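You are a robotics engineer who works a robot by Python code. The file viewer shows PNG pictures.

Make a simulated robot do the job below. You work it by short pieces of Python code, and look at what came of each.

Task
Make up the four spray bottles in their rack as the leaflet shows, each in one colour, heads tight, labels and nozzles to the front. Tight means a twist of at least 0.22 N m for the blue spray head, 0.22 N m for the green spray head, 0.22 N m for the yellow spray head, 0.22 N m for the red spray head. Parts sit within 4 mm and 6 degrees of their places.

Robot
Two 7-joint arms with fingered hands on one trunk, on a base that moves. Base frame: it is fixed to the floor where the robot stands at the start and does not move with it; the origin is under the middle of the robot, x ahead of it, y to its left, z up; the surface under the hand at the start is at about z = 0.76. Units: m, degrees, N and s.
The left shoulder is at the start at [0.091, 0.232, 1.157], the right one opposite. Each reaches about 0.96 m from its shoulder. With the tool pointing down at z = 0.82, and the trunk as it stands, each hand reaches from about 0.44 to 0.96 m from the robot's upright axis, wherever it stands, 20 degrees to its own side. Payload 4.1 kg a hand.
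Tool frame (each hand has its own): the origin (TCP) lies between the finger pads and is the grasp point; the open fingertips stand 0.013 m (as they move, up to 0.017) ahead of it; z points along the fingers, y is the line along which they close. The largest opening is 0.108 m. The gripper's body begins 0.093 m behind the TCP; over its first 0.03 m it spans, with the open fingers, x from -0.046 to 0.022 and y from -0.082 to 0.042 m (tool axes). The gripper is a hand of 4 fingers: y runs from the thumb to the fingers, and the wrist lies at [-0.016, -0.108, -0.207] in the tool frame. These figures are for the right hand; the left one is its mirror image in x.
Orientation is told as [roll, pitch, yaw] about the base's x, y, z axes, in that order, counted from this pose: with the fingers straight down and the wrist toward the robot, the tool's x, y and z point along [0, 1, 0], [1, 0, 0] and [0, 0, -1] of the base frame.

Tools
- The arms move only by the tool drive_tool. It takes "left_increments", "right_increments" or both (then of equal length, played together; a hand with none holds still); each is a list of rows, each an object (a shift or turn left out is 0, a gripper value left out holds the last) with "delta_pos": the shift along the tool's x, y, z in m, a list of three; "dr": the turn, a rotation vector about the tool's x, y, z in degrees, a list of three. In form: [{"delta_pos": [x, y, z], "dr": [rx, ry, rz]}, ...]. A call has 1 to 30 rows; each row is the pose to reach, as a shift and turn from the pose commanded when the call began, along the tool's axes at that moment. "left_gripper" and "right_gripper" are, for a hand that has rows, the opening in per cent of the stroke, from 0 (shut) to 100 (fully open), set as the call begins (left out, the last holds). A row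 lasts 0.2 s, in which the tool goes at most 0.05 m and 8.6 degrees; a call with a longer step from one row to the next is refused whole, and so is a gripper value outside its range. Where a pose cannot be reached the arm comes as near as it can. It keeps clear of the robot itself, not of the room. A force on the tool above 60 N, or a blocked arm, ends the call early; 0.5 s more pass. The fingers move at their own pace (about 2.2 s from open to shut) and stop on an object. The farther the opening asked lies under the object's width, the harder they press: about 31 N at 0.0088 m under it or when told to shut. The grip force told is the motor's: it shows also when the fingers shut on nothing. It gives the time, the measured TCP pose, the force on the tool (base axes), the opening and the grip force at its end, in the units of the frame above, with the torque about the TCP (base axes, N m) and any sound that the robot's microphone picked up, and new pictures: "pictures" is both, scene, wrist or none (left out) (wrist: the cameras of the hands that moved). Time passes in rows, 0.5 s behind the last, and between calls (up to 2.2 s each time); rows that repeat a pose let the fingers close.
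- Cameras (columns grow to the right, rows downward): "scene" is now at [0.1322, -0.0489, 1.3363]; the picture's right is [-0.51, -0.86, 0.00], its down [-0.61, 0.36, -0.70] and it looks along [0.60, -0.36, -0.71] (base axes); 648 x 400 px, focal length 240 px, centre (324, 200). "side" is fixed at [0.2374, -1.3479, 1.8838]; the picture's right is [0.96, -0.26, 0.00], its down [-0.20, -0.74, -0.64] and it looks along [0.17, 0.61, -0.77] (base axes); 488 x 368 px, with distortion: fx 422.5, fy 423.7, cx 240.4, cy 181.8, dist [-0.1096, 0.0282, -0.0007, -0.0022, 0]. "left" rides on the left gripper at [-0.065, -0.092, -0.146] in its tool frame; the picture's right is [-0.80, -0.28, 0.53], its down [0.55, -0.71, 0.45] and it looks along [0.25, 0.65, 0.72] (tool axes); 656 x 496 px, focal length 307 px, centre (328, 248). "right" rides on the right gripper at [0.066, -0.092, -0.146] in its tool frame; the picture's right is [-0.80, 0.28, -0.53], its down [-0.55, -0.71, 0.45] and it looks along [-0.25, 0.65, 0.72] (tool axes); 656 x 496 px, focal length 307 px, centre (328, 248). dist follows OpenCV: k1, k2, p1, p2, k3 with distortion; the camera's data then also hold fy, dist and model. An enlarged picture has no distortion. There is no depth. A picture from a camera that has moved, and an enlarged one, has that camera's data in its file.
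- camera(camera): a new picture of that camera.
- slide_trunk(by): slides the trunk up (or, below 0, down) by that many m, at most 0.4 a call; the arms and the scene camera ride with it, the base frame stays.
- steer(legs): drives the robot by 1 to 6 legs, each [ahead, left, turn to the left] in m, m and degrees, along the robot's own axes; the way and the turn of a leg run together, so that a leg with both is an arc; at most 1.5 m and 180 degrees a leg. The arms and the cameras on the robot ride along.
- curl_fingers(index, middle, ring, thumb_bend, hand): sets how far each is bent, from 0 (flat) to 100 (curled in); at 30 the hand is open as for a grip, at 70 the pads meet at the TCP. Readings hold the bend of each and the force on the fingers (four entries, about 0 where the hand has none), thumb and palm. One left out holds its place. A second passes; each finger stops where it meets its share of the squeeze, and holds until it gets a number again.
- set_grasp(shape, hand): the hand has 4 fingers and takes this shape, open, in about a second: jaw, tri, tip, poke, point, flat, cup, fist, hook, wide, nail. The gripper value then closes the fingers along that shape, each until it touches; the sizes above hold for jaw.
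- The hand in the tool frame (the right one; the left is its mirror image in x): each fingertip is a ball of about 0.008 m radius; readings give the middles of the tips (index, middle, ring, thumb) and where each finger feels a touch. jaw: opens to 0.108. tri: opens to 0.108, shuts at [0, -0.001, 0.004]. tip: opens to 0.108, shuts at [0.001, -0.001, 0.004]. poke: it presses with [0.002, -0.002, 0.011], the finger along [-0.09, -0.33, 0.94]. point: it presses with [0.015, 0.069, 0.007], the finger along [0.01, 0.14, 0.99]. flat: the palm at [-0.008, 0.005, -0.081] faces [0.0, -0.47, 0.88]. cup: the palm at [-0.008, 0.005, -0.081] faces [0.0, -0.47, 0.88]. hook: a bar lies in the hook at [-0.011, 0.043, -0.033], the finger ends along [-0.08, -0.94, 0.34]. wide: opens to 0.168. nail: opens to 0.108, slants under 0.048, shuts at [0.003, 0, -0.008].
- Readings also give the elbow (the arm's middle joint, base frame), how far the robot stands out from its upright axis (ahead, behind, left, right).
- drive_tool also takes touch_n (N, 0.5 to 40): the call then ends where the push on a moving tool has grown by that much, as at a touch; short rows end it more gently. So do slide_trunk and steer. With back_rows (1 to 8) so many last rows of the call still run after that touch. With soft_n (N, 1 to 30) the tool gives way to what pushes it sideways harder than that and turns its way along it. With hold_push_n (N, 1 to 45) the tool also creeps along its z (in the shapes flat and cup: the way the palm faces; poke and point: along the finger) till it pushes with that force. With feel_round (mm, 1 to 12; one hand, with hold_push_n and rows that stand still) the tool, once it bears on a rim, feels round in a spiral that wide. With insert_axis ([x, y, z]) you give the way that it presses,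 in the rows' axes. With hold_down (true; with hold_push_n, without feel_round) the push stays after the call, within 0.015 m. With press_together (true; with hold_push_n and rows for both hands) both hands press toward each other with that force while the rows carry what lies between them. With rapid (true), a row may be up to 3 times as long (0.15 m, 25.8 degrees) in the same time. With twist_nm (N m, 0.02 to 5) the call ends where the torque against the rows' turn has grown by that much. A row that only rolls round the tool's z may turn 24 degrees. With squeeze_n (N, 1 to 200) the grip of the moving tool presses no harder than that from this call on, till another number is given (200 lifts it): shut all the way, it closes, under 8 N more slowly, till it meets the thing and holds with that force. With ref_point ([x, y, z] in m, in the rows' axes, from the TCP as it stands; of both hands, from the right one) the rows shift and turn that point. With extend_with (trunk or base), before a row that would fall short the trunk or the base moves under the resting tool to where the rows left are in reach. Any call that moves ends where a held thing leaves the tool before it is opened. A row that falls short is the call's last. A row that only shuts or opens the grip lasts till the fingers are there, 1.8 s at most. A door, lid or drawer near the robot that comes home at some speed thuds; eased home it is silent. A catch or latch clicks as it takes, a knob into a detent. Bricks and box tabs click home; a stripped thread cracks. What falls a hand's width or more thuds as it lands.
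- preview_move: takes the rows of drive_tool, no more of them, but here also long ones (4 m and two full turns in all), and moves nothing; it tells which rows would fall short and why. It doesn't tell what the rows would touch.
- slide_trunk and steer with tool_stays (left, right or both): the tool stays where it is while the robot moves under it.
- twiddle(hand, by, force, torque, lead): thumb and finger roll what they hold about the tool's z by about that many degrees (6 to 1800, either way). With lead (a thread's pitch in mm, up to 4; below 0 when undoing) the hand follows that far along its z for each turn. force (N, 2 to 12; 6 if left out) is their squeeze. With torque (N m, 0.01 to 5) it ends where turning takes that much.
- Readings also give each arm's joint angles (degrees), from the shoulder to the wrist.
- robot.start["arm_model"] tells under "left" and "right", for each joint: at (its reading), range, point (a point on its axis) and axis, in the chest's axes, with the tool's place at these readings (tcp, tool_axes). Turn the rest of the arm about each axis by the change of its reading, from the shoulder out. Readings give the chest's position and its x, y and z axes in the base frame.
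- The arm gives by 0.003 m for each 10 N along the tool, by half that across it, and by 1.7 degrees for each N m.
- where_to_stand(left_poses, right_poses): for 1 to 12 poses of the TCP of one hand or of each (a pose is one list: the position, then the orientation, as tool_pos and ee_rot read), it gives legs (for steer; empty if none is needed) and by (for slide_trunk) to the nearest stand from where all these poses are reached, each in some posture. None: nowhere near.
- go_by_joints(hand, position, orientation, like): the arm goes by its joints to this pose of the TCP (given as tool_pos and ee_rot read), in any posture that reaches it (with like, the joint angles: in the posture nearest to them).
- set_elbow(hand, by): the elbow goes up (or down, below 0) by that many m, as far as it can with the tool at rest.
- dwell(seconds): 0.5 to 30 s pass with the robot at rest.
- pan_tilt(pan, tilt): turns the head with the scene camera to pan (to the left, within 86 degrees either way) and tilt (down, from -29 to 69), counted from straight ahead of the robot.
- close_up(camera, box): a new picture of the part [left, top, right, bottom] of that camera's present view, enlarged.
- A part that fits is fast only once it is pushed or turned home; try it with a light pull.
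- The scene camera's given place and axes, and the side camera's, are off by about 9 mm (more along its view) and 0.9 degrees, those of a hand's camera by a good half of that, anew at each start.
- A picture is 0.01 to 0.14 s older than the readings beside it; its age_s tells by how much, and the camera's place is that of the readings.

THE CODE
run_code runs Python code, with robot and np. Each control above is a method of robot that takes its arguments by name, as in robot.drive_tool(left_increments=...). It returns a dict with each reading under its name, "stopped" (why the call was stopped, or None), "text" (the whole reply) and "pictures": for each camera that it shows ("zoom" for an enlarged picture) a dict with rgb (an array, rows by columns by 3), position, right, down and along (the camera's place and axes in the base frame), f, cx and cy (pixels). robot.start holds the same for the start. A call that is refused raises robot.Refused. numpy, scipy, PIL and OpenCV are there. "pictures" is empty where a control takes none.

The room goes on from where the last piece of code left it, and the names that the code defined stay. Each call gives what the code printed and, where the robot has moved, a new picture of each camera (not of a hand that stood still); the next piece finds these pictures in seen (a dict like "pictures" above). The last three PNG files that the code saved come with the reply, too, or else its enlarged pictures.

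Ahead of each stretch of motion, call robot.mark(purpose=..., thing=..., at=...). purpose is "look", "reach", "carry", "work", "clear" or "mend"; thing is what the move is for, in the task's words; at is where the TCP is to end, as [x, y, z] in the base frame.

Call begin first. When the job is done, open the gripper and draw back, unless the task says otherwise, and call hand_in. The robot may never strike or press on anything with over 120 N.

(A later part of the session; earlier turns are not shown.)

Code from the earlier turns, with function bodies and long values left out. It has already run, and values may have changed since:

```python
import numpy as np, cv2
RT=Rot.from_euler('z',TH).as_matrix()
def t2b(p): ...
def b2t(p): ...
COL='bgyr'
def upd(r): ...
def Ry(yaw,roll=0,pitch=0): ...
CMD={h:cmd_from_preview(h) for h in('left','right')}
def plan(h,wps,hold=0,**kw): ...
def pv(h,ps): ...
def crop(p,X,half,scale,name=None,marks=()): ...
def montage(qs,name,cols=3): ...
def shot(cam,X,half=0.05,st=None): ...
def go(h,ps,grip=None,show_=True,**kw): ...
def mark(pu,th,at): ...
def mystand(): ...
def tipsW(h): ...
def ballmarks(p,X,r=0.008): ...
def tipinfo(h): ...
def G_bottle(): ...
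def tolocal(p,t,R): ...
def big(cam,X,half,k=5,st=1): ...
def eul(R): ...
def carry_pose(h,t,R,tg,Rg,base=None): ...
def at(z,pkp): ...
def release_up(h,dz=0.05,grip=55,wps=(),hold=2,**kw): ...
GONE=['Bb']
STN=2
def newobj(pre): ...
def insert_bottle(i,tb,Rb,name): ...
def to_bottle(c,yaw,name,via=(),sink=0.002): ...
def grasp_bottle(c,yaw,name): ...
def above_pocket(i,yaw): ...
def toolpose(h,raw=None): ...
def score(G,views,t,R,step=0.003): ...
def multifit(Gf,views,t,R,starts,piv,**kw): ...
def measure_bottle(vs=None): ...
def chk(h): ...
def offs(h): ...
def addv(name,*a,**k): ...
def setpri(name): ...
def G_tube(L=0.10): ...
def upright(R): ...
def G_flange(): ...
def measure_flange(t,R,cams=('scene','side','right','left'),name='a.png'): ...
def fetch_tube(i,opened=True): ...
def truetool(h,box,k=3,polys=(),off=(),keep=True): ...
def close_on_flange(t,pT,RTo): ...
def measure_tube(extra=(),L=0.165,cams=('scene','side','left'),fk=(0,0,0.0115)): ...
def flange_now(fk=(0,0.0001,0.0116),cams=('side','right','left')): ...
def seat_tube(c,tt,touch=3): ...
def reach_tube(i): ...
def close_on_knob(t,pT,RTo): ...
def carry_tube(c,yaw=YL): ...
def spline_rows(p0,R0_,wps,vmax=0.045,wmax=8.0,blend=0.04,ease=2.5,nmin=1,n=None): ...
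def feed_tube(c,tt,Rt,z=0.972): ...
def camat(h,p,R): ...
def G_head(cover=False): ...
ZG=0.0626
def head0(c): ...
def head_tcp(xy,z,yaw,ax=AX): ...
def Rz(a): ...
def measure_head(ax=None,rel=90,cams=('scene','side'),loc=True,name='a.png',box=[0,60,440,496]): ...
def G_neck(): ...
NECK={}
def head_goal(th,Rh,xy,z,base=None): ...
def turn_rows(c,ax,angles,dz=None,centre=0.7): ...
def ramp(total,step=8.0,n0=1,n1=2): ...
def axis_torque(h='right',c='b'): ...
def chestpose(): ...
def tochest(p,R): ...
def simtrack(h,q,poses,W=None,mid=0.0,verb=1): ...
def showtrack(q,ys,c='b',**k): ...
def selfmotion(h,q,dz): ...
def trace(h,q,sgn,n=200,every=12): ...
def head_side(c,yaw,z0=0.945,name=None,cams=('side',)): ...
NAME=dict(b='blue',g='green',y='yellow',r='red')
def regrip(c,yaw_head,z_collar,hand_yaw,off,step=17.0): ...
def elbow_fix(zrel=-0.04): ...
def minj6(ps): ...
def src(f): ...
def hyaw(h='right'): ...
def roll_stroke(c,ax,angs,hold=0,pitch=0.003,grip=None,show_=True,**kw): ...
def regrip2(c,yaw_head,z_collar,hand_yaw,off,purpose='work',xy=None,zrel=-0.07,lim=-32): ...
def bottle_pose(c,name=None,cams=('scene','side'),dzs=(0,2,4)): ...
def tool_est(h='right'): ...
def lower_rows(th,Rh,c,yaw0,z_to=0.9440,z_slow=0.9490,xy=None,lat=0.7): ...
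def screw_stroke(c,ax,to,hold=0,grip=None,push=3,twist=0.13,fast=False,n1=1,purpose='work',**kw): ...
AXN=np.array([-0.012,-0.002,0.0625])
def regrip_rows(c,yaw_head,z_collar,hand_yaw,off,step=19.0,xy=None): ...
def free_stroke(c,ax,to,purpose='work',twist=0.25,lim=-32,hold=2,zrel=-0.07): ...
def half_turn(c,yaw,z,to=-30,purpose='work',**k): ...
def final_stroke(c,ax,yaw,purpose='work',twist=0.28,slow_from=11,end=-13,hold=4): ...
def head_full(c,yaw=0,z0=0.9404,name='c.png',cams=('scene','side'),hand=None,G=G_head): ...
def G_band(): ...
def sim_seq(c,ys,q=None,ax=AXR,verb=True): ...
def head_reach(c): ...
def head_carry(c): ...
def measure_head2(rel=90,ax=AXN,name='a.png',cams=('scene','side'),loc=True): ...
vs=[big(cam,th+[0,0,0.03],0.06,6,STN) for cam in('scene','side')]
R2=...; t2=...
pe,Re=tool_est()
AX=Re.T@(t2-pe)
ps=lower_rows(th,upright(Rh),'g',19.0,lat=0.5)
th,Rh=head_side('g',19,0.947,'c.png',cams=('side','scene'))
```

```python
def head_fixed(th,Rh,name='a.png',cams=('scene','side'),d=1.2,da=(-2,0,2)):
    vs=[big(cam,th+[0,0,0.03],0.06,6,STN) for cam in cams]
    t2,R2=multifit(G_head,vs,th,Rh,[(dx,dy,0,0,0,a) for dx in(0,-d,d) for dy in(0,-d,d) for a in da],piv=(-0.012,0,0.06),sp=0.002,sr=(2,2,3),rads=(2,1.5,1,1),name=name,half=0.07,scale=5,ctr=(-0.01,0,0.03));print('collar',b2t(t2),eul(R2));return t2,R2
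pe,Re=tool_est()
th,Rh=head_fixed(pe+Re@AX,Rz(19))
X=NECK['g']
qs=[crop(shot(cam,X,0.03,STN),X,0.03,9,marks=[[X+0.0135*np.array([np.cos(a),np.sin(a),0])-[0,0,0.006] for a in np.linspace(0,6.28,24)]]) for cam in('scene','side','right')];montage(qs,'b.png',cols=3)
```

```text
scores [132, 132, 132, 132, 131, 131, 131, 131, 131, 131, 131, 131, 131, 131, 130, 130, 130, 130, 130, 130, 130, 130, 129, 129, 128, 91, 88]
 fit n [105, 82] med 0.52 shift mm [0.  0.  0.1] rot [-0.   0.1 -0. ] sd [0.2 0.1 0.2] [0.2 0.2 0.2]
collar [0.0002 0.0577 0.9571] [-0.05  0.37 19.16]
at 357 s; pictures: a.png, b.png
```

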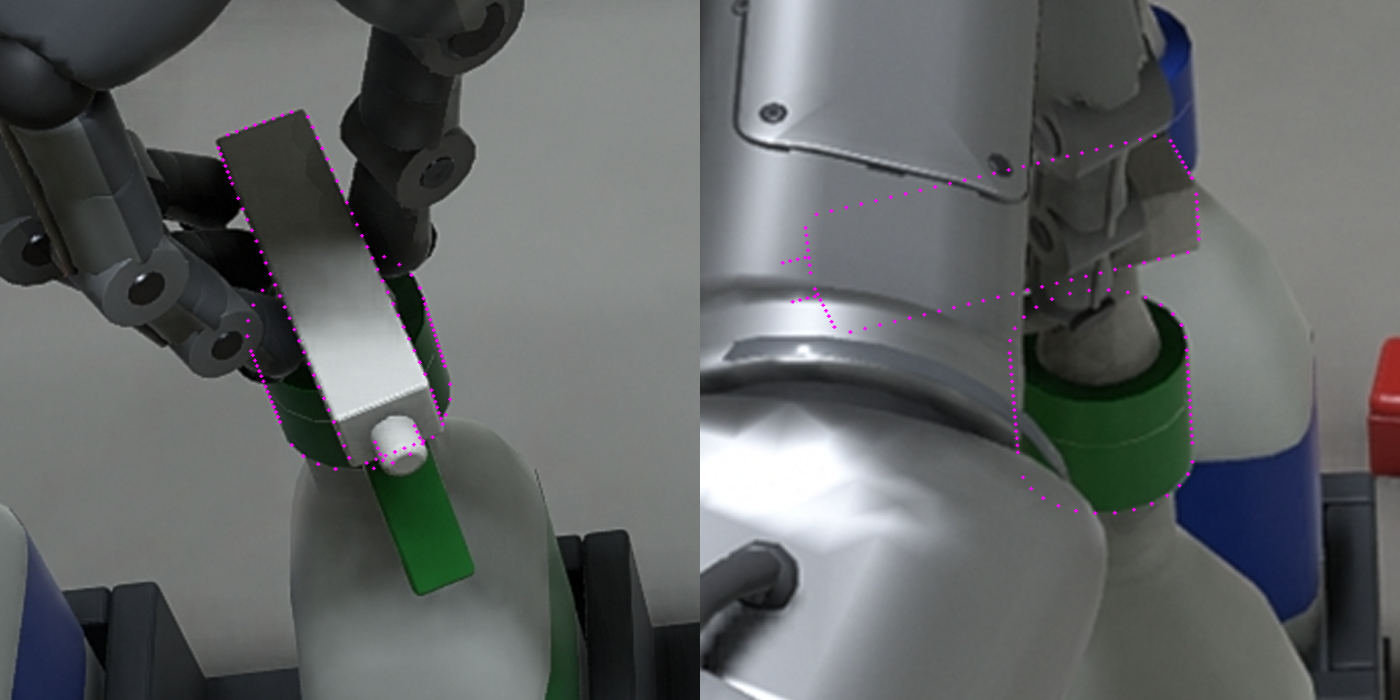

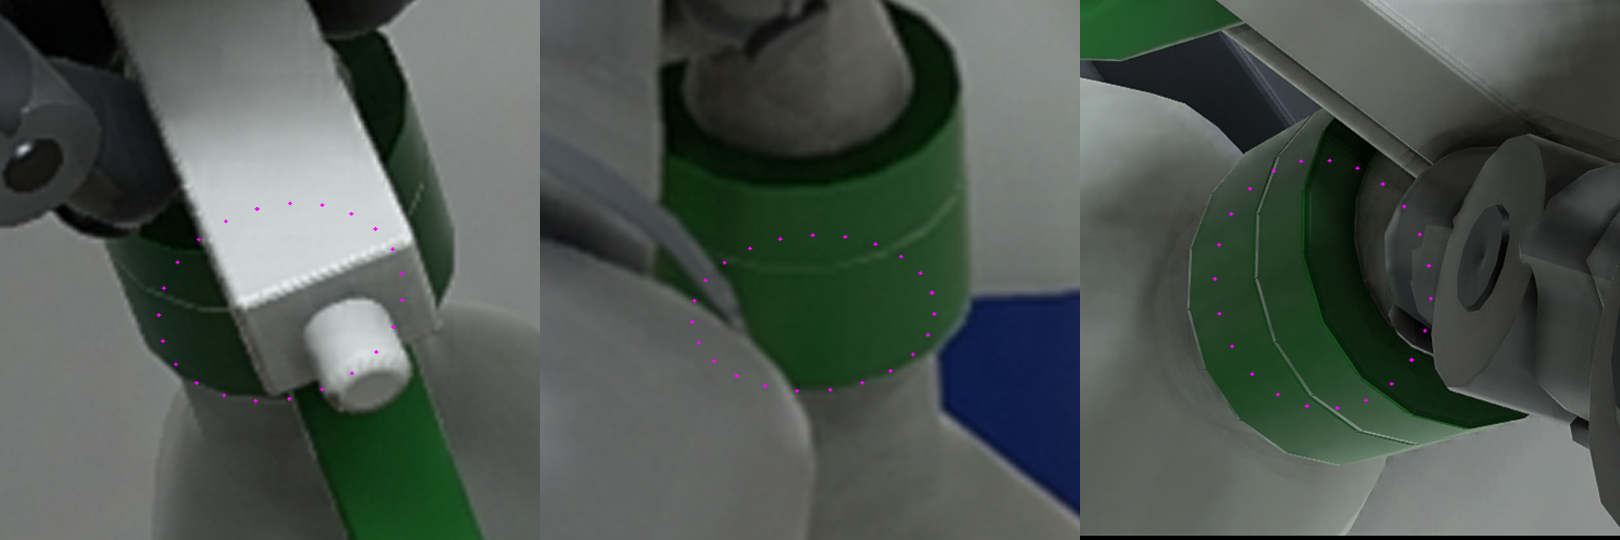

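```python
Ru=upright(Rh);xy=NECK['g'][:2]*0.5+t2b([-0.0001,0.060,0])[:2]*0.5
pts=[(0.4,0.9585),(0.9,0.959),(1,0.9587),(1,0.9575),(1,0.956),(1,0.9535),(1,0.951),(1,0.949)]+[(1,z) for z in np.arange(0.9484,0.9438,-0.0006)]
ps=[carry_pose('right',th,Ru,list(th[:2]+(xy-th[:2])*u)+[z],Rz(19.0)) for u,z in pts]
mark('carry','green spray head',ps[-1][0])
r=go('right',ps,touch_n=4);chk('right')
pe,Re=tool_est();th,Rh=head_fixed(pe+Re@AX,Rz(19),'c.png',da=(0,));tb,Rb=bottle_pose('g','a.png')
```

```text
t=360.4 stopped=stopped in row 16 (right hand): the force on the tool changed by as much as was asked; the commanded pose now lies on the row's line, as far along as the tool got
 right T=[-0.0132  0.0593  1.0081] rpy'=[  0.   0. 116.] F=[0.7, -0.8, -0.5] Tq=[0.01, -0.05, 0.0] w=0.0106 g=25.0 q=[ 69.  28. -60. 107.  94. -70. -31.]
 right_touch: [[0.0107, 0.0071, 0.004], [-0.0098, 0.005, 0.0043], [-0.027, 0.0022, 0.0001], [-0.001, -0.0124, 0.0021]]
 right joints allow a turn about the tool's z of: [170.0, -160.0]
 stopped in row 16 (right hand): the force on the tool changed by as much as was asked; the commanded pose now lies on the row's line, as far along as the tool got
 err mm [-0.8 -0.   2.2] deg [ 0.01 -0.01 -0.15]
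 cam-cmd [0.8 0.2 0.4] [-0.05 -0.09 -0.16] read-cmd [-0.8 -0.  -0.7] [ 0.01  0.   -0.15]
 scores [124, 123, 123, 123, 122, 122, 122, 98, 90]
 fit n [100, 82] med 0.56 shift mm [-0. -0.  0.] rot [-0.  0. -0.] sd [0.2 0.1 0.2] [0.2 0.3 0.2]
collar [-0.0003  0.0607  0.9465] [-0.16 -0.12 20.31]
bottle g band centre [-0.0003  0.0604  0.8557] dz -0.1 [-0.15  0.02  1.1 ]
at 360 s; pictures: scene, right, side, c.png, a.png
```

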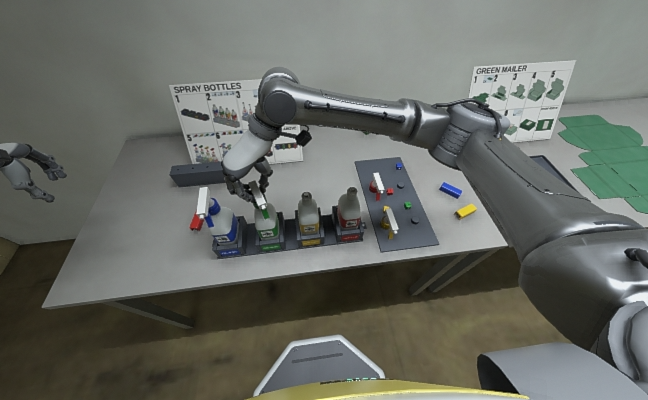

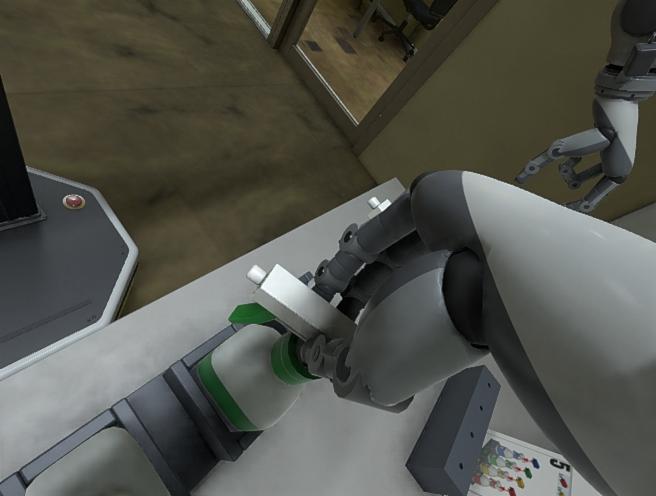

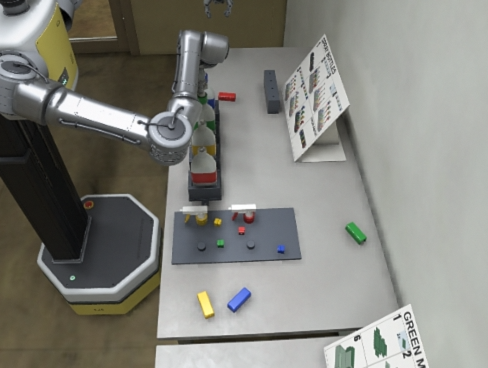

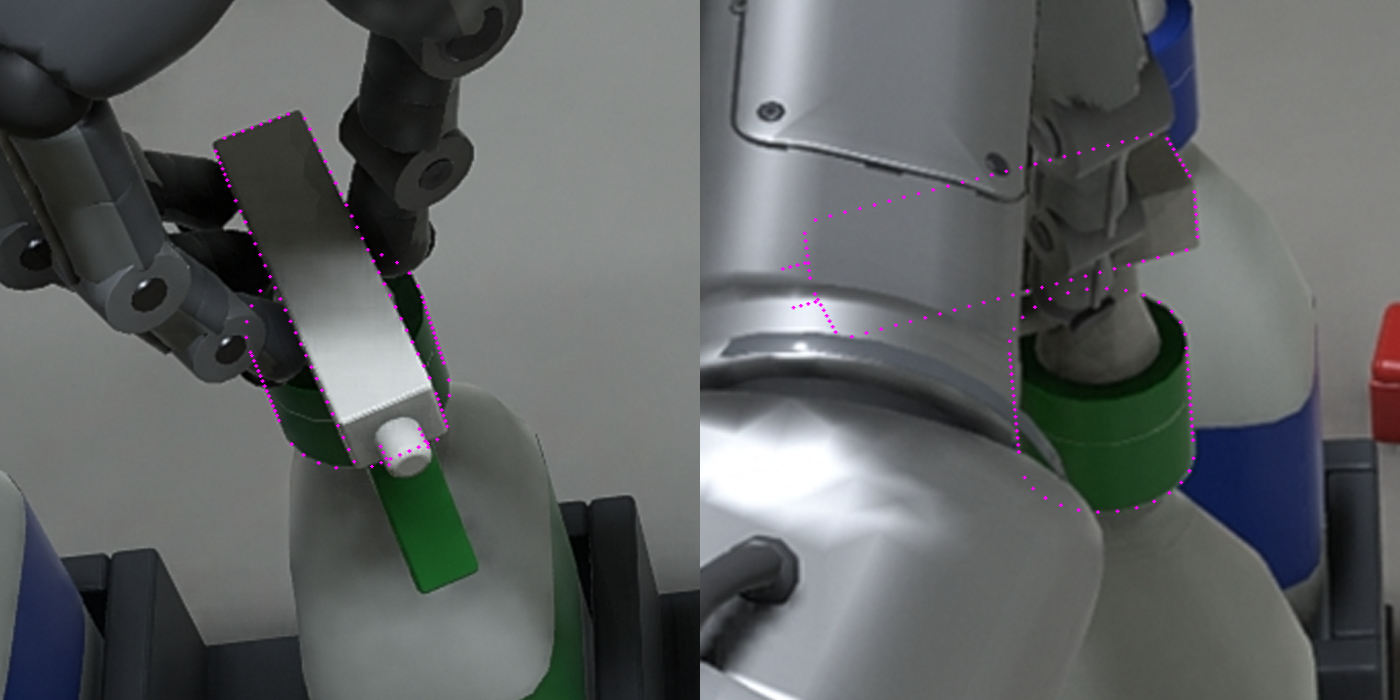

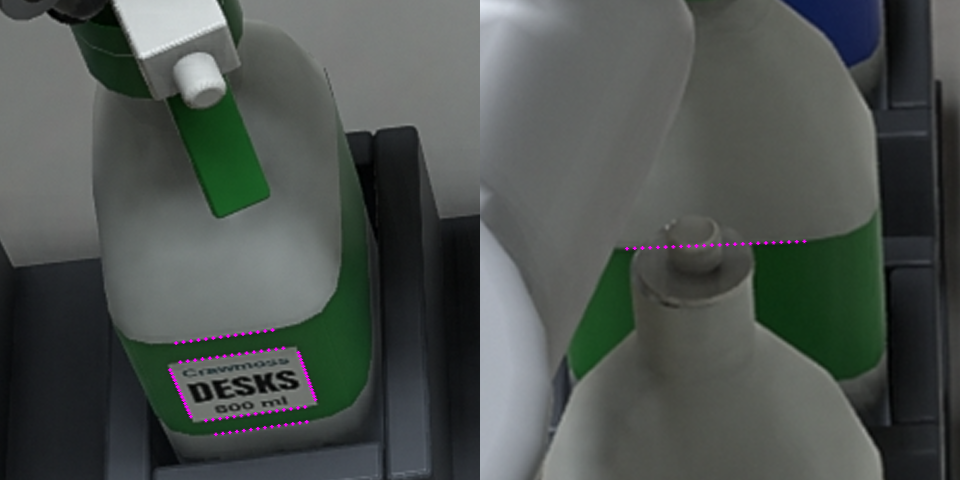

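```python
r=screw_stroke('g',AX,-30)
th,Rh=head_side('g',-30-94,0.9453,'c.png',cams=('side','scene'))
yh,zh=eul(Rh)[2],0.9453
sim_seq('g',[-30,0,30,60,90,120,146,120,90,60,30,0,-30])
if not r['stopped'] and abs(yh+124)<6:r,yh,zh=half_turn('g',yh,zh)
```

```text
sim: j6 max -64 err 0.0
t=364.7 stopped=None
 right T=[0.0079 0.0693 1.0084] rpy'=[ -0.3   0.2 -29.9] F=[0.0, -0.4, 0.8] Tq=[-0.06, 0.04, 0.04] w=0.0106 g=25.2 q=[  80.   13.  -80.  111.   54. -117.  137.]
 right_touch: [[0.0093, 0.0064, 0.0041], [-0.0089, 0.0048, 0.0042], [-0.0272, 0.0039, 0.0013], [-0.0013, -0.0134, 0.0026]]
 right joints allow a turn about the tool's z of: [30.0, -120.0]
 err mm [-0.1  0.9 -0.4] deg [-0.17  0.32  0.09]
 torque 0.042
head g [-0.0001  0.0618  0.9459] [  -0.36    0.26 -124.62]
   g -30 [  83.   15.  -83.  113.   56. -114.  140.] 0.000 [ 0.47 -0.2  -0.04]
   g 0 [ 84.  23. -88. 121.  45. -95. 117.] 0.000 [ 0.47 -0.25 -0.01]
   g 30 [ 84.  31. -91. 124.  39. -72.  91.] 0.000 [ 0.46 -0.3   0.  ]
   g 60 [ 87.  37. -94. 121.  48. -46.  60.] 0.000 [ 0.46 -0.33  0.03]
   g 90 [  99.   36. -103.  114.   87.  -23.    9.] 0.000 [ 0.46 -0.3   0.1 ]
   g 120 [ 90.  32. -84. 100. 119. -50. -47.] 0.000 [ 0.47 -0.29  0.04]
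   g 146 [ 88.  24. -78.  88. 126. -71. -74.] 0.000 [ 0.47 -0.25  0.02]
   g 120 [ 90.  32. -84. 100. 119. -50. -47.] 0.000 [ 0.47 -0.29  0.04]
   g 90 [ 101.   35. -105.  114.   87.  -21.    9.] 0.000 [ 0.45 -0.3   0.12]
   g 60 [ 89.  37. -96. 121.  47. -44.  62.] 0.000 [ 0.46 -0.33  0.04]
   g 30 [ 86.  32. -93. 124.  40. -70.  93.] 0.000 [ 0.47 -0.3   0.01]
   g 0 [ 86.  23. -90. 121.  46. -93. 118.] 0.000 [ 0.47 -0.25 -0.  ]
   g -30 [  85.   15.  -84.  114.   58. -112.  142.] 0.000 [ 0.47 -0.2  -0.02]
 sim: j6 max -35 err 0.0
20 rows: every row is in reach
t=370.1 stopped=None
 right T=[-0.0026  0.0609  1.0081] rpy'=[  0.1   0.  145.4] F=[-0.4, -0.1, 0.4] Tq=[-0.03, -0.02, -0.02] w=0.0392 g=0.0 q=[ 85.  25. -75.  90. 122. -73. -70.]
 right joints allow a turn about the tool's z of: [50.0, -130.0]
 err mm [-1.  -0.5  0. ] deg [-0.08  0.06  0.01]
 cam-cmd [-1.  -1.6 -0.7] [-0.06 -0.07  0.07] read-cmd [-1.  -0.5  0. ] [-0.08  0.06  0.01]
[0.301, -0.5662, 1.2699]
 sim: j6 max -35 err 0.0
t=374.6 stopped=None
 right T=[0.0015 0.0583 1.0068] rpy'=[  0.    0.1 -29.8] F=[0.4, -0.1, 0.2] Tq=[0.0, 0.0, 0.08] w=0.0112 g=15.2 q=[  93.   16.  -90.  115.   64. -104.  147.]
 right_touch: [[0.0079, 0.0058, 0.0046], [-0.0103, 0.0054, 0.0048], [-0.0281, 0.0049, -0.0002], [-0.001, -0.013, 0.0035]]
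 right joints allow a turn about the tool's z of: [30.0, -240.0]
 err mm [-0.3 -1.   0.2] deg [0.05 0.09 0.19]
 torque 0.08 [7.8, 4.4, 2.5, 0.0, 14.6, 0.0]
head g [-0.0008  0.0607  0.9434] [-0.42 -0.31 59.67]
 head yaw -300.3 vs nominal -0.3
at 375 s; pictures: scene, right, side, c.png
```

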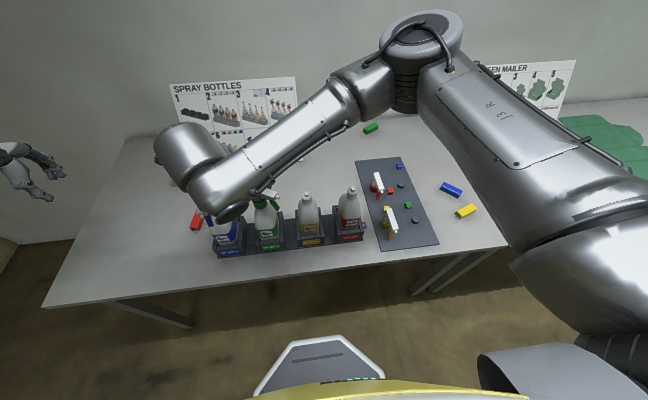

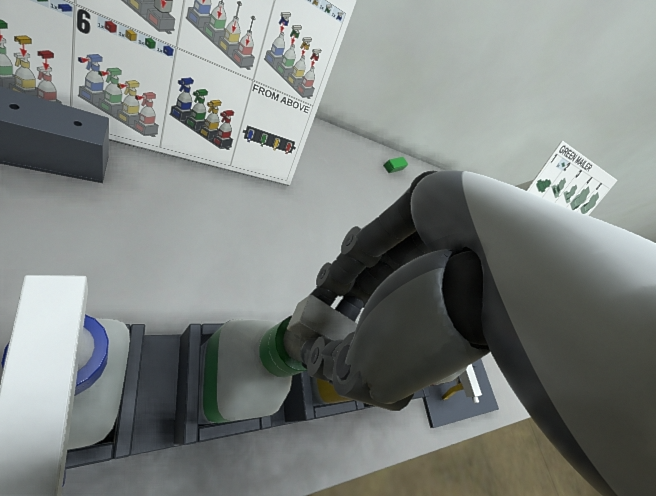

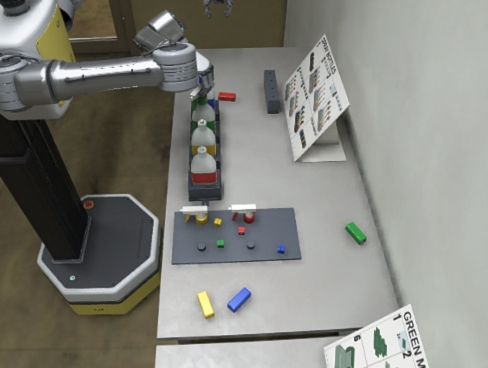

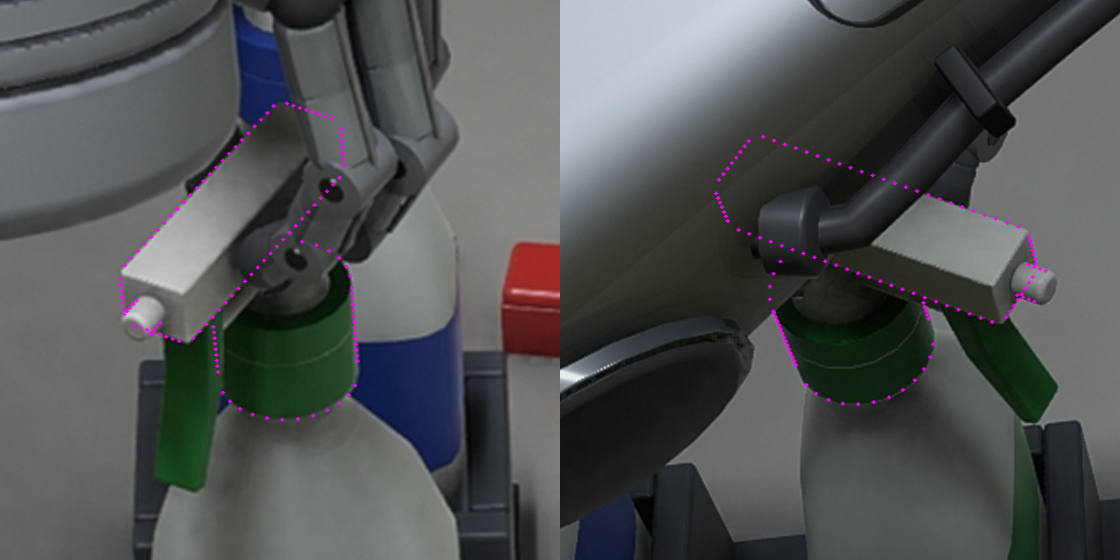

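```python
r,yh,zh=half_turn('g',yh,zh,to=-25)
if not r['stopped']:r,yh,zh=half_turn('g',yh,zh,to=-30,twist=0.16)
print(yh,zh)
```

```text
sim: j6 max -22 err 0.0
 elbow [82.1, 14.4, -82.3, 113.7, 55.9, -114.8, 140.7] [0.3124, -0.5068, 1.2255]
 sim: j6 max -32 err 0.0
20 rows: every row is in reach
t=381.2 stopped=None
 right T=[-0.0075  0.0503  1.0069] rpy'=[  0.   -0.1 149.5] F=[0.0, -0.1, 1.1] Tq=[0.02, 0.04, 0.02] w=0.0377 g=0.1 q=[ 87.  25. -76.  90. 125. -74. -75.]
 right joints allow a turn about the tool's z of: [50.0, -120.0]
 err mm [ 0.2 -0.6  0.3] deg [ 0.05  0.09 -0.18]
 cam-cmd [ 1.  -0.9  0.3] [ 0.01  0.01 -0.01] read-cmd [ 0.2 -0.6  0.3] [ 0.05  0.09 -0.18]
[0.3018, -0.5657, 1.2764]
 sim: j6 max -29 err 0.0
 elbow [73.5, 21.2, -59.6, 91.5, 110.1, -87.6, -67.6] [0.2915, -0.5659, 1.1937]
 sim: j6 max -63 err 0.0
t=388.3 stopped=None
 right T=[0.0072 0.0694 1.0053] rpy'=[  0.3  -0.3 -25. ] F=[-0.4, 0.2, 1.5] Tq=[0.01, 0.0, 0.04] w=0.0076 g=16.0 q=[  78.   13.  -80.  112.   49. -115.  132.]
 right_touch: [[0.0097, 0.0051, 0.0044], [-0.01, 0.0057, 0.004], [-0.028, 0.0071, 0.0002], [0.0, -0.0117, 0.0044]]
 right joints allow a turn about the tool's z of: [40.0, -290.0]
 err mm [ 0.2 -0.9 -0.1] deg [ 0.14 -0.4  -0.01]
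 torque 0.042 [10.0, 3.1, 3.8, 0.0, 16.9, 0.1]
head g [0.0012 0.0619 0.943 ] [  -0.35    0.04 -113.24]
 head yaw -473.2 vs nominal 1.8
 sim: j6 max -38 err 0.0
20 rows: every row is in reach
t=393.8 stopped=None
 right T=[-0.0013  0.0604  1.0048] rpy'=[ -0.1  -0.1 156.5] F=[0.4, -0.1, 0.3] Tq=[-0.01, 0.01, -0.03] w=0.0387 g=0.0 q=[ 85.  21. -72.  85. 122. -82. -80.]
 right joints allow a turn about the tool's z of: [220.0, -110.0]
 err mm [ 0.5 -0.6 -0.4] deg [ 0.13  0.05 -0.27]
 cam-cmd [ 0.9 -0.2 -0. ] [-0.04 -0.08 -0.12] read-cmd [ 0.5 -0.6 -0.4] [ 0.13  0.05 -0.27]
[0.3092, -0.543, 1.2587]
 sim: j6 max -37 err 0.0
t=398.4 stopped=None
 right T=[0.0012 0.0591 1.0031] rpy'=[ -0.3   0.1 -29.9] F=[-0.2, -1.4, 2.1] Tq=[-0.01, 0.0, -0.02] w=0.0119 g=16.1 q=[  91.   16.  -89.  114.   63. -106.  146.]
 right_touch: [[0.0089, 0.0062, 0.0034], [-0.011, 0.0077, 0.0036], [-0.0284, 0.007, -0.0001], [0.0006, -0.0107, 0.0035]]
 right joints allow a turn about the tool's z of: [30.0, -120.0]
 err mm [-0.6 -0.1 -0.5] deg [-0.21  0.24  0.09]
 torque -0.02 [8.4, 4.0, 2.3, 0.0, 15.0, 0.0]
head g [0.0012 0.0613 0.9409] [-0.01  0.24 58.77]
 head yaw -661.2 vs nominal -1.2
-661.23 0.9408266274725072
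at 398 s; pictures: scene, right, side, c.png
```

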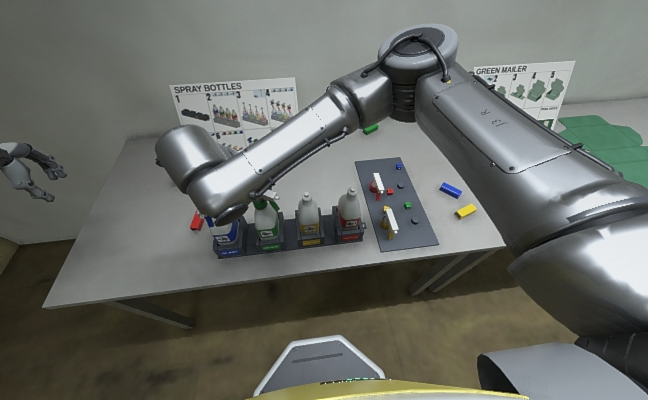

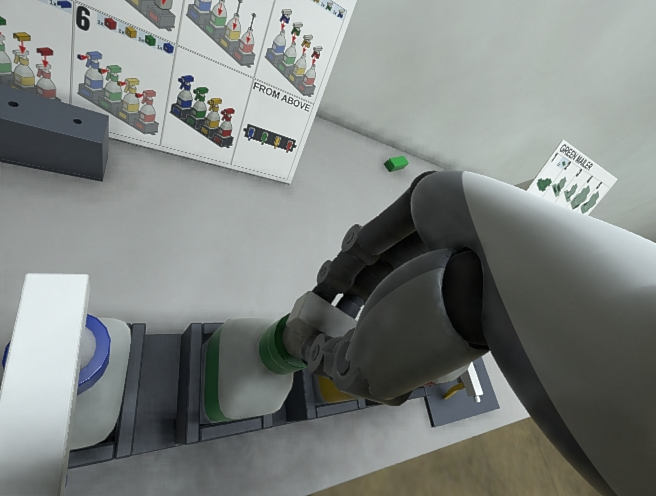

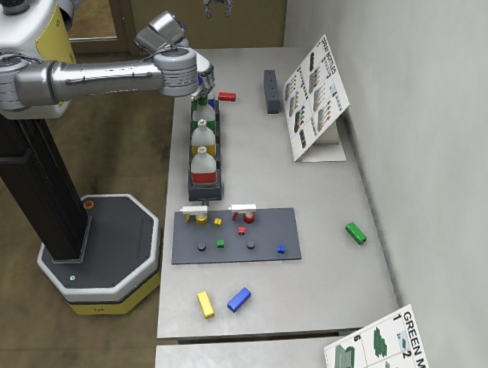

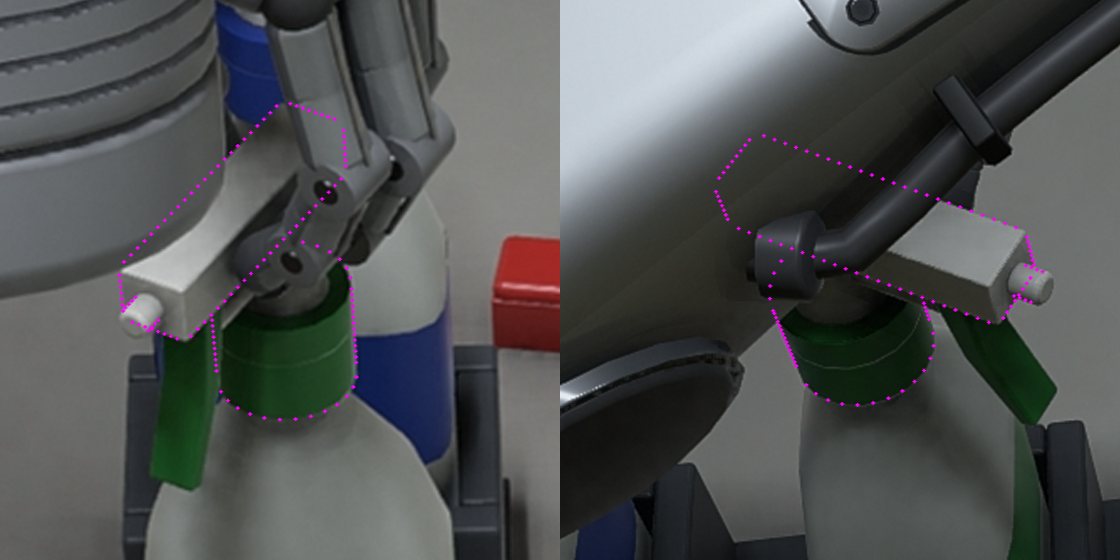

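```python
regrip2('g',58.8,0.9409,148.8,0.012)
r,t,R=final_stroke('g',AXN,58.8,twist=0.29,slow_from=6,end=-15)
```

```text
sim: j6 max -22 err 0.0
 elbow [81.2, 14.1, -81.8, 113.3, 55.1, -115.4, 139.8] [0.3092, -0.5077, 1.2211]
 sim: j6 max -31 err 0.0
20 rows: every row is in reach
t=405.2 stopped=None
 right T=[-0.007   0.0509  1.0036] rpy'=[  0.1   0.1 148.8] F=[0.0, -0.9, 0.1] Tq=[0.01, 0.0, 0.0] w=0.0389 g=0.1 q=[ 87.  26. -77.  90. 124. -73. -74.]
 right joints allow a turn about the tool's z of: [50.0, -120.0]
 err mm [ 0.8 -0.2 -0.1] deg [-0.14 -0.03 -0.01]
 cam-cmd [ 1.8 -0.8  1. ] [-0.17 -0.2   0.02] read-cmd [ 0.8 -0.2 -0.1] [-0.14 -0.03 -0.01]
[0.3019, -0.5653, 1.2763]
 sim: j6 max -28 err 0.0
 elbow [73.8, 21.5, -59.8, 91.8, 110.0, -87.0, -66.7] [0.29, -0.562, 1.1923]
 sim: j6 max -62 err 0.0
t=412.3 stopped=stopped in row 18 (right hand): the torque grew by the amount asked; the commanded pose is now the measured one
 right T=[-0.0093  0.0629  1.0034] rpy'=[ 0.   0.2 86.5] F=[0.0, -0.2, 0.9] Tq=[-0.08, 0.0, 0.28] w=0.0077 g=25.0 q=[ 66.  31. -64. 117.  69. -64.   8.]
 right_touch: [[0.0081, 0.0053, 0.005], [-0.0107, 0.0056, 0.0042], [-0.0263, 0.0062, 0.0005], [0.0005, -0.0136, 0.0039]]
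 right joints allow a turn about the tool's z of: [140.0, -190.0]
 stopped in row 18 (right hand): the torque grew by the amount asked; the commanded pose is now the measured one
 err mm [ 1.8 -2.3  0.4] deg [-0.2   0.04 10.9 ]
 tips [[0.008, 0.0098, 0.0037], [-0.0115, 0.0109, 0.0048], [-0.0263, 0.0121, 0.0008], [-0.0016, -0.0177, 0.0045]] ff [11.1, 9.7, 4.8, 0.0, 25.7, 0.1] bend [69.0, 68.0, 67.0, 64.0]
 torque 0.279 23 [ 4.4 11.7 18.9 26.2 33.5 40.8 48.1 52.8 55.2 57.  58.8 60.6 62.4 64.2 66.  67.8 69.6 71.4 73.2]
head g [-0.0002  0.0604  0.9397] [ 0.19 -0.24 -1.22]
bottle g band centre [-0.0001  0.0604  0.8556] dz -0.1 [ 0.04 -0.05 -1.87]
at 412 s; pictures: scene, right, side, c.png, a.png
```

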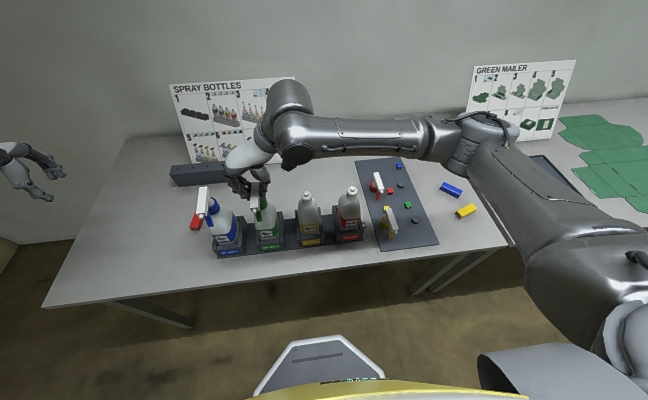

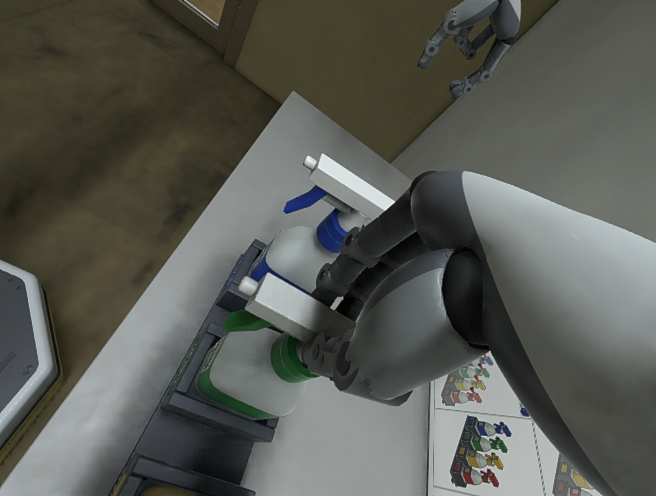

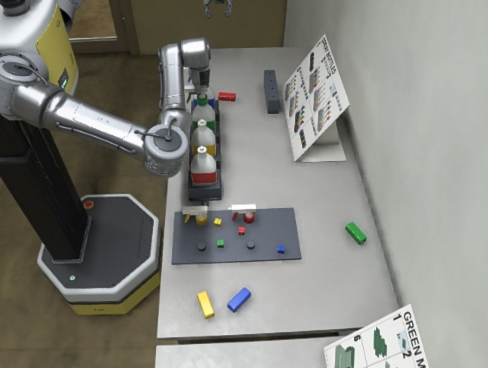

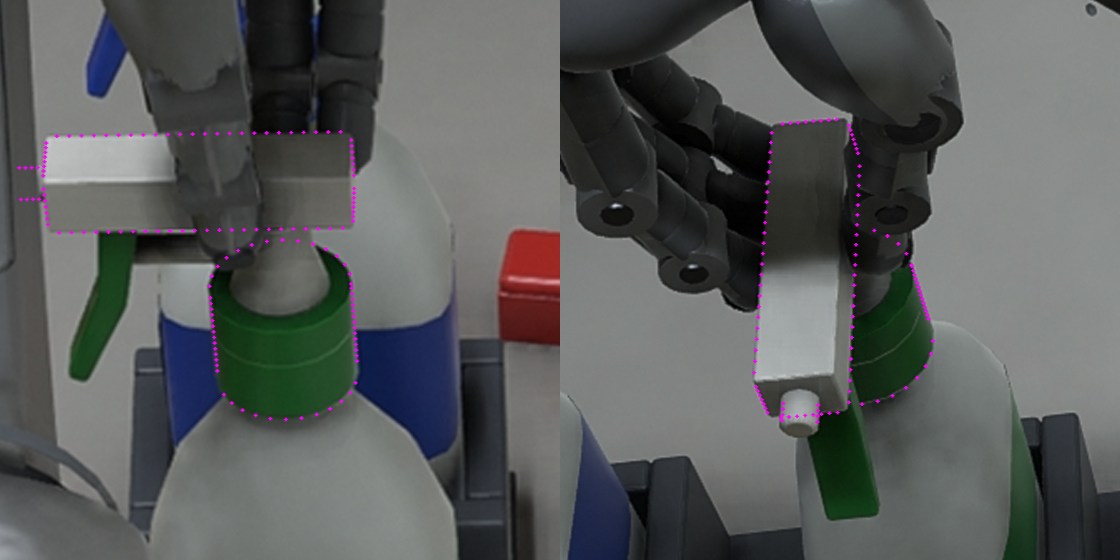

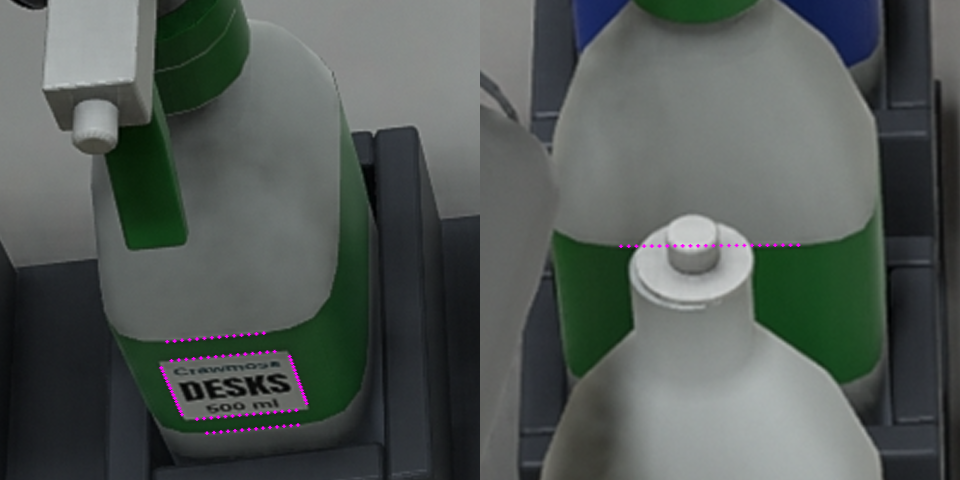

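```python
def head_reach(c):
    tg=head0(c)+RT@[-0.012,0.002,ZG];p0,R0_=CMD['right']
    wps=[(p0*[1,1,0]+[0,0,1.055],R0_),(tg*[1,1,0]+RT@[0,0.0,1.045],Ry(90)),(tg,Ry(90))]
    return [CMD['right']]*2+plan('right',wps,blend=[0.02,0.08,0],ease=3),tg
ps,tg=head_reach('y');assert pv('right',ps);minj6(ps)
print([tuple(float(v) for v in b2t(p_[0]).round(3)) for p_ in ps[2::2]])
mark('reach','yellow spray head',tg)
r=go('right',ps,grip=40);chk('right')
qs=[crop(shot(cam,head0('y')+[0,0,0.05],0.07,STN),head0('y')+[0,0,0.05],0.07,4) for cam in('scene','side')]
montage(qs,'a.png',cols=2)
t,R=head_full('g',-1);tb,Rb=bottle_pose('g')
```

```text
19 rows: every row is in reach
 sim: j6 max -53 err 0.0
[(-0.011, 0.064, 1.014), (-0.012, 0.025, 1.054), (-0.015, -0.065, 1.052), (-0.017, -0.155, 1.049), (-0.02, -0.245, 1.046), (-0.022, -0.306, 0.989), (-0.022, -0.308, 0.9), (-0.022, -0.308, 0.839), (-0.022, -0.308, 0.828)]
t=418.1 stopped=None
 right T=[-0.0208 -0.3077  0.8253] rpy'=[-0.1  0.2 90. ] F=[0.6, -0.8, -0.2] Tq=[-0.01, -0.01, 0.02] w=0.0427 g=0.1 q=[ 33.  66. -53. 113.  94. -53. -52.]
 right joints allow a turn about the tool's z of: [180.0, -200.0]
 err mm [ 1.1  0.6 -2.3] deg [-0.2  -0.1  -0.01]
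 cam-cmd [ 0.6  0.  -1.2] [-0.34 -0.17  0.13] read-cmd [ 1.1  0.6 -2.3] [-0.2  -0.1  -0.01]
head g [-0.0003  0.0605  0.9398] [ 0.2  -0.07 -0.63]
bottle g band centre [-0.0001  0.0607  0.8554] dz -0.4 [ 0.1  -0.   -1.72]
at 418 s; pictures: scene, right, side, a.png, c.png
```

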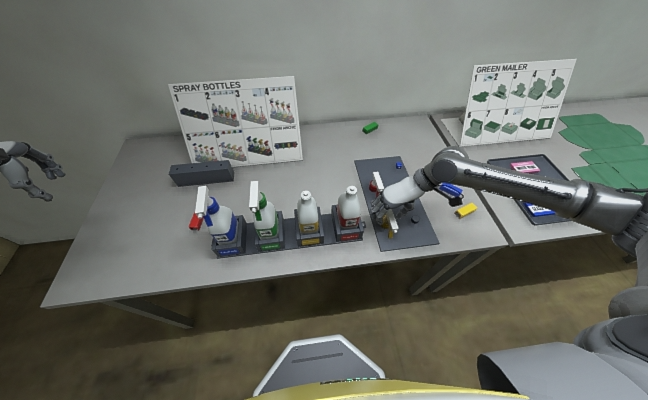

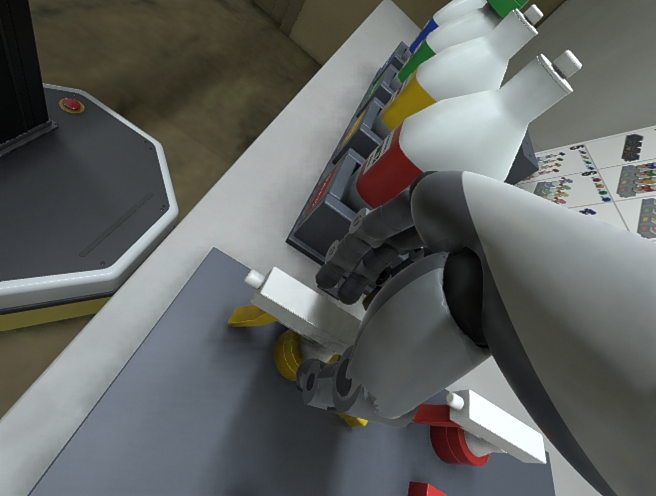

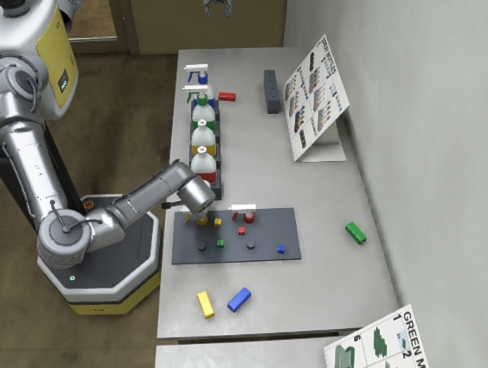

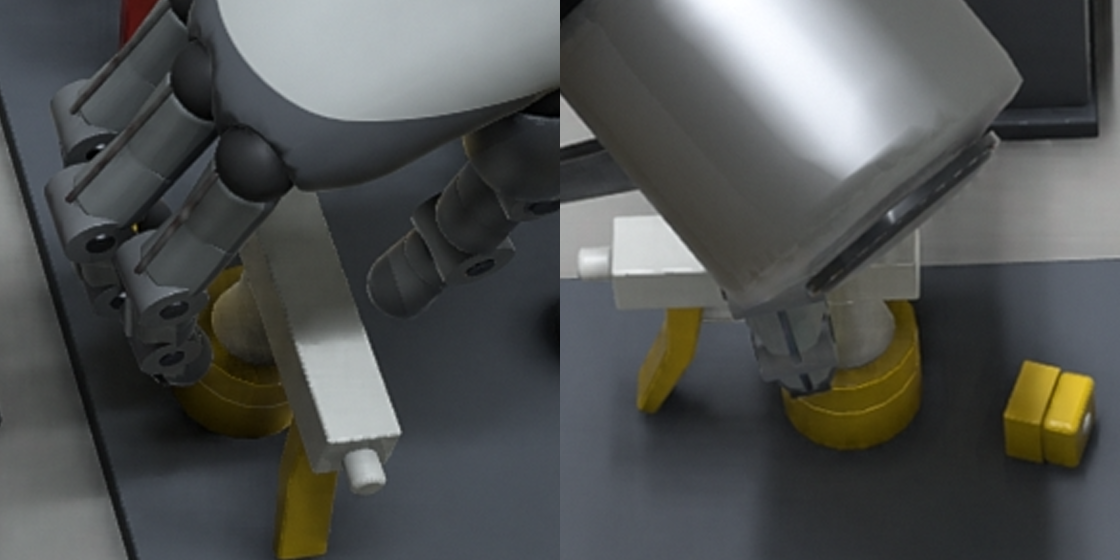

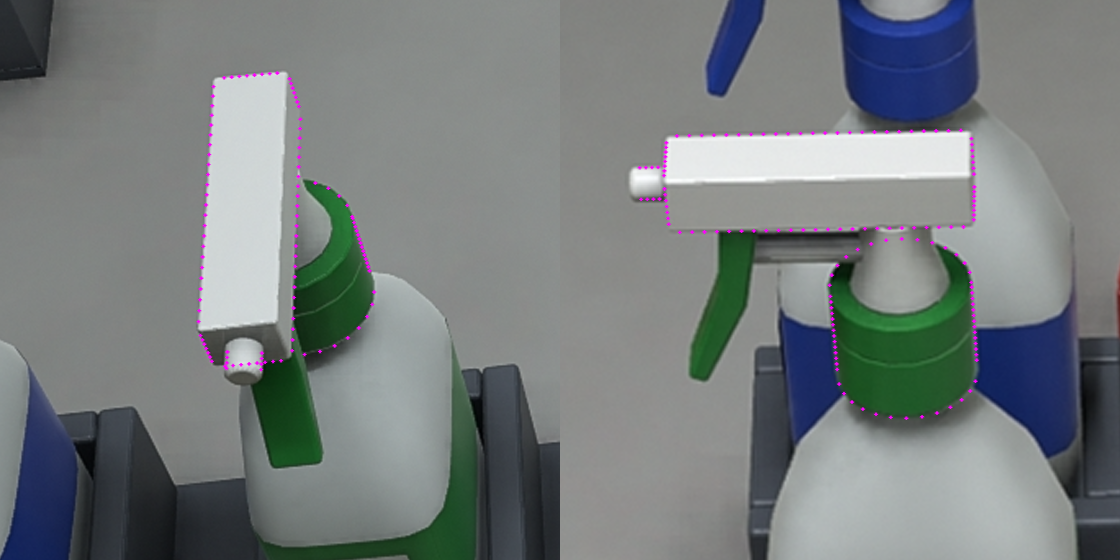

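```python
def head_carry(c,hy=115,z=0.965):
    mark('reach',NAME[c]+' spray head',CMD['right'][0])
    r=go('right',[CMD['right']]*4,grip=0,squeeze_n=25);tipinfo('right')
    assert r['right_width']>0.006 and r['right_gripper_force']>12
    GONE.append('D'+c)
    p0,R0_=CMD['right'];ax=np.array([-0.011,-0.003,0.0625]);tg=head_tcp(NECK[c],z,hy,ax)
    wps=[(p0+[0,0,0.06],R0_),(p0*[1,1,0]+[0,0,1.068],Ry(96)),(tg[0]*[1,1,0]+[0,0,1.068],tg[1]),tg]
    ps=plan('right',wps,blend=[0.02,0.05,0.025,0],ease=3.5);assert pv('right',ps);minj6(ps)
    pts=np.array([b2t(p_[0]+p_[1]@ax) for p_ in ps]);print(pts[3:].round(3).tolist())
    for cc in COL:
        if cc!=c:
            d=np.hypot(*(pts[:,:2]-b2t(NECK[cc])[:2]).T);assert not ((d<0.05)&(pts[:,2]<0.985)).any(),cc
    mark('carry',NAME[c]+' spray head',tg[0]);r=go('right',ps);tipinfo('right');chk('right')
    pe,Re=tool_est();th,Rh=head_fixed(pe+Re@ax,Rz(hy-90-5),'a.png',da=(-4,-1,2,5));return r,th,Rh,Re.T@(th-pe)
tb,Rb=bottle_pose('y')
r,th,Rh,AX=head_carry('y');print(AX);tb,Rb=bottle_pose('y','b.png')
```

```text
bottle y band centre [-0.0002 -0.0594  0.8554] dz -0.4 [-0.01  0.07 -0.51]
t=420.4 stopped=None
 right T=[-0.0208 -0.3077  0.8253] rpy'=[-0.1  0.2 90. ] F=[0.8, 0.7, 1.1] Tq=[0.0, 0.04, 0.0] w=0.0104 g=24.6 q=[ 32.  66. -53. 113.  94. -53. -52.]
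 left_mean force: [0.05, -0.03, -0.03]
 right_mean force: [-0.07, 0.04, 0.16]
 right_touch: [[0.0078, 0.0082, 0.0043], [-0.0099, 0.0044, 0.0043], [-0.0271, 0.0026, 0.001], [-0.0013, -0.012, 0.0033]]
 right joints allow a turn about the tool's z of: [180.0, -200.0]
 err mm [ 1.1  0.6 -2.3] deg [-0.2  -0.1  -0.01]
 tips [[0.0069, 0.0122, 0.0036], [-0.0106, 0.0107, 0.0043], [-0.0281, 0.0082, 0.0003], [0.0005, -0.0177, 0.0032]] ff [13.4, 7.2, 3.7, 0.0, 24.2, 0.0] bend [67.0, 68.0, 70.0, 63.0]
15 rows: every row is in reach
 sim: j6 max -54 err 0.0
[[-0.011, -0.311, 0.888], [-0.011, -0.311, 0.933], [-0.011, -0.307, 0.977], [-0.009, -0.274, 1.004], [-0.007, -0.228, 1.005], [-0.005, -0.182, 1.005], [-0.003, -0.137, 1.005], [-0.001, -0.093, 1.005], [0.001, -0.062, 0.996], [0.001, -0.059, 0.975], [0.001, -0.059, 0.966], [0.001, -0.059, 0.965]]
t=423.9 stopped=None
 right T=[-0.0106 -0.0601  1.0274] rpy'=[ -0.1   0.  115. ] F=[0.7, 0.3, 0.1] Tq=[0.0, 0.01, -0.01] w=0.0101 g=25.2 q=[ 64.  44. -54. 116. 102. -72. -36.]
 right_touch: [[0.0091, 0.0064, 0.0046], [-0.0103, 0.0053, 0.0037], [-0.0265, 0.0041, 0.0008], [-0.0007, -0.0114, 0.0031]]
 right joints allow a turn about the tool's z of: [170.0, -160.0]
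 err mm [-0.3  1.3 -0.1] deg [ 0.04 -0.09 -0.01]
 tips [[0.0091, 0.0117, 0.0044], [-0.0096, 0.0103, 0.0041], [-0.0275, 0.0091, 0.0011], [0.0005, -0.0177, 0.0032]] ff [13.3, 7.5, 4.0, 0.0, 24.8, 0.0] bend [67.0, 68.0, 69.0, 62.0]
 cam-cmd [-0.3  0.8 -0.2] [-0.07 -0.13  0.14] read-cmd [-0.3  1.3 -0.1] [ 0.04 -0.09 -0.01]
 scores [132, 132, 131, 131, 131, 131, 130, 130, 130, 130, 130, 130, 130, 130, 130, 130, 129, 129, 129, 129, 129, 129, 129, 129, 129, 128, 128, 128, 128, 128, 128, 127, 88, 88, 84, 81]
 fit n [87, 91] med 0.54 shift mm [-0. -0.  0.] rot [ 0. -0.  0.] sd [0.2 0.1 0.1] [0.2 0.2 0.2]
collar [ 0.0011 -0.0593  0.9662] [-0.46  0.29 19.01]
[-0.0111 -0.0037  0.0612]
bottle y band centre [-0.0004 -0.0597  0.8556] dz -0.2 [-0.03  0.03 -0.52]
at 424 s; pictures: scene, right, side, a.png, b.png
```

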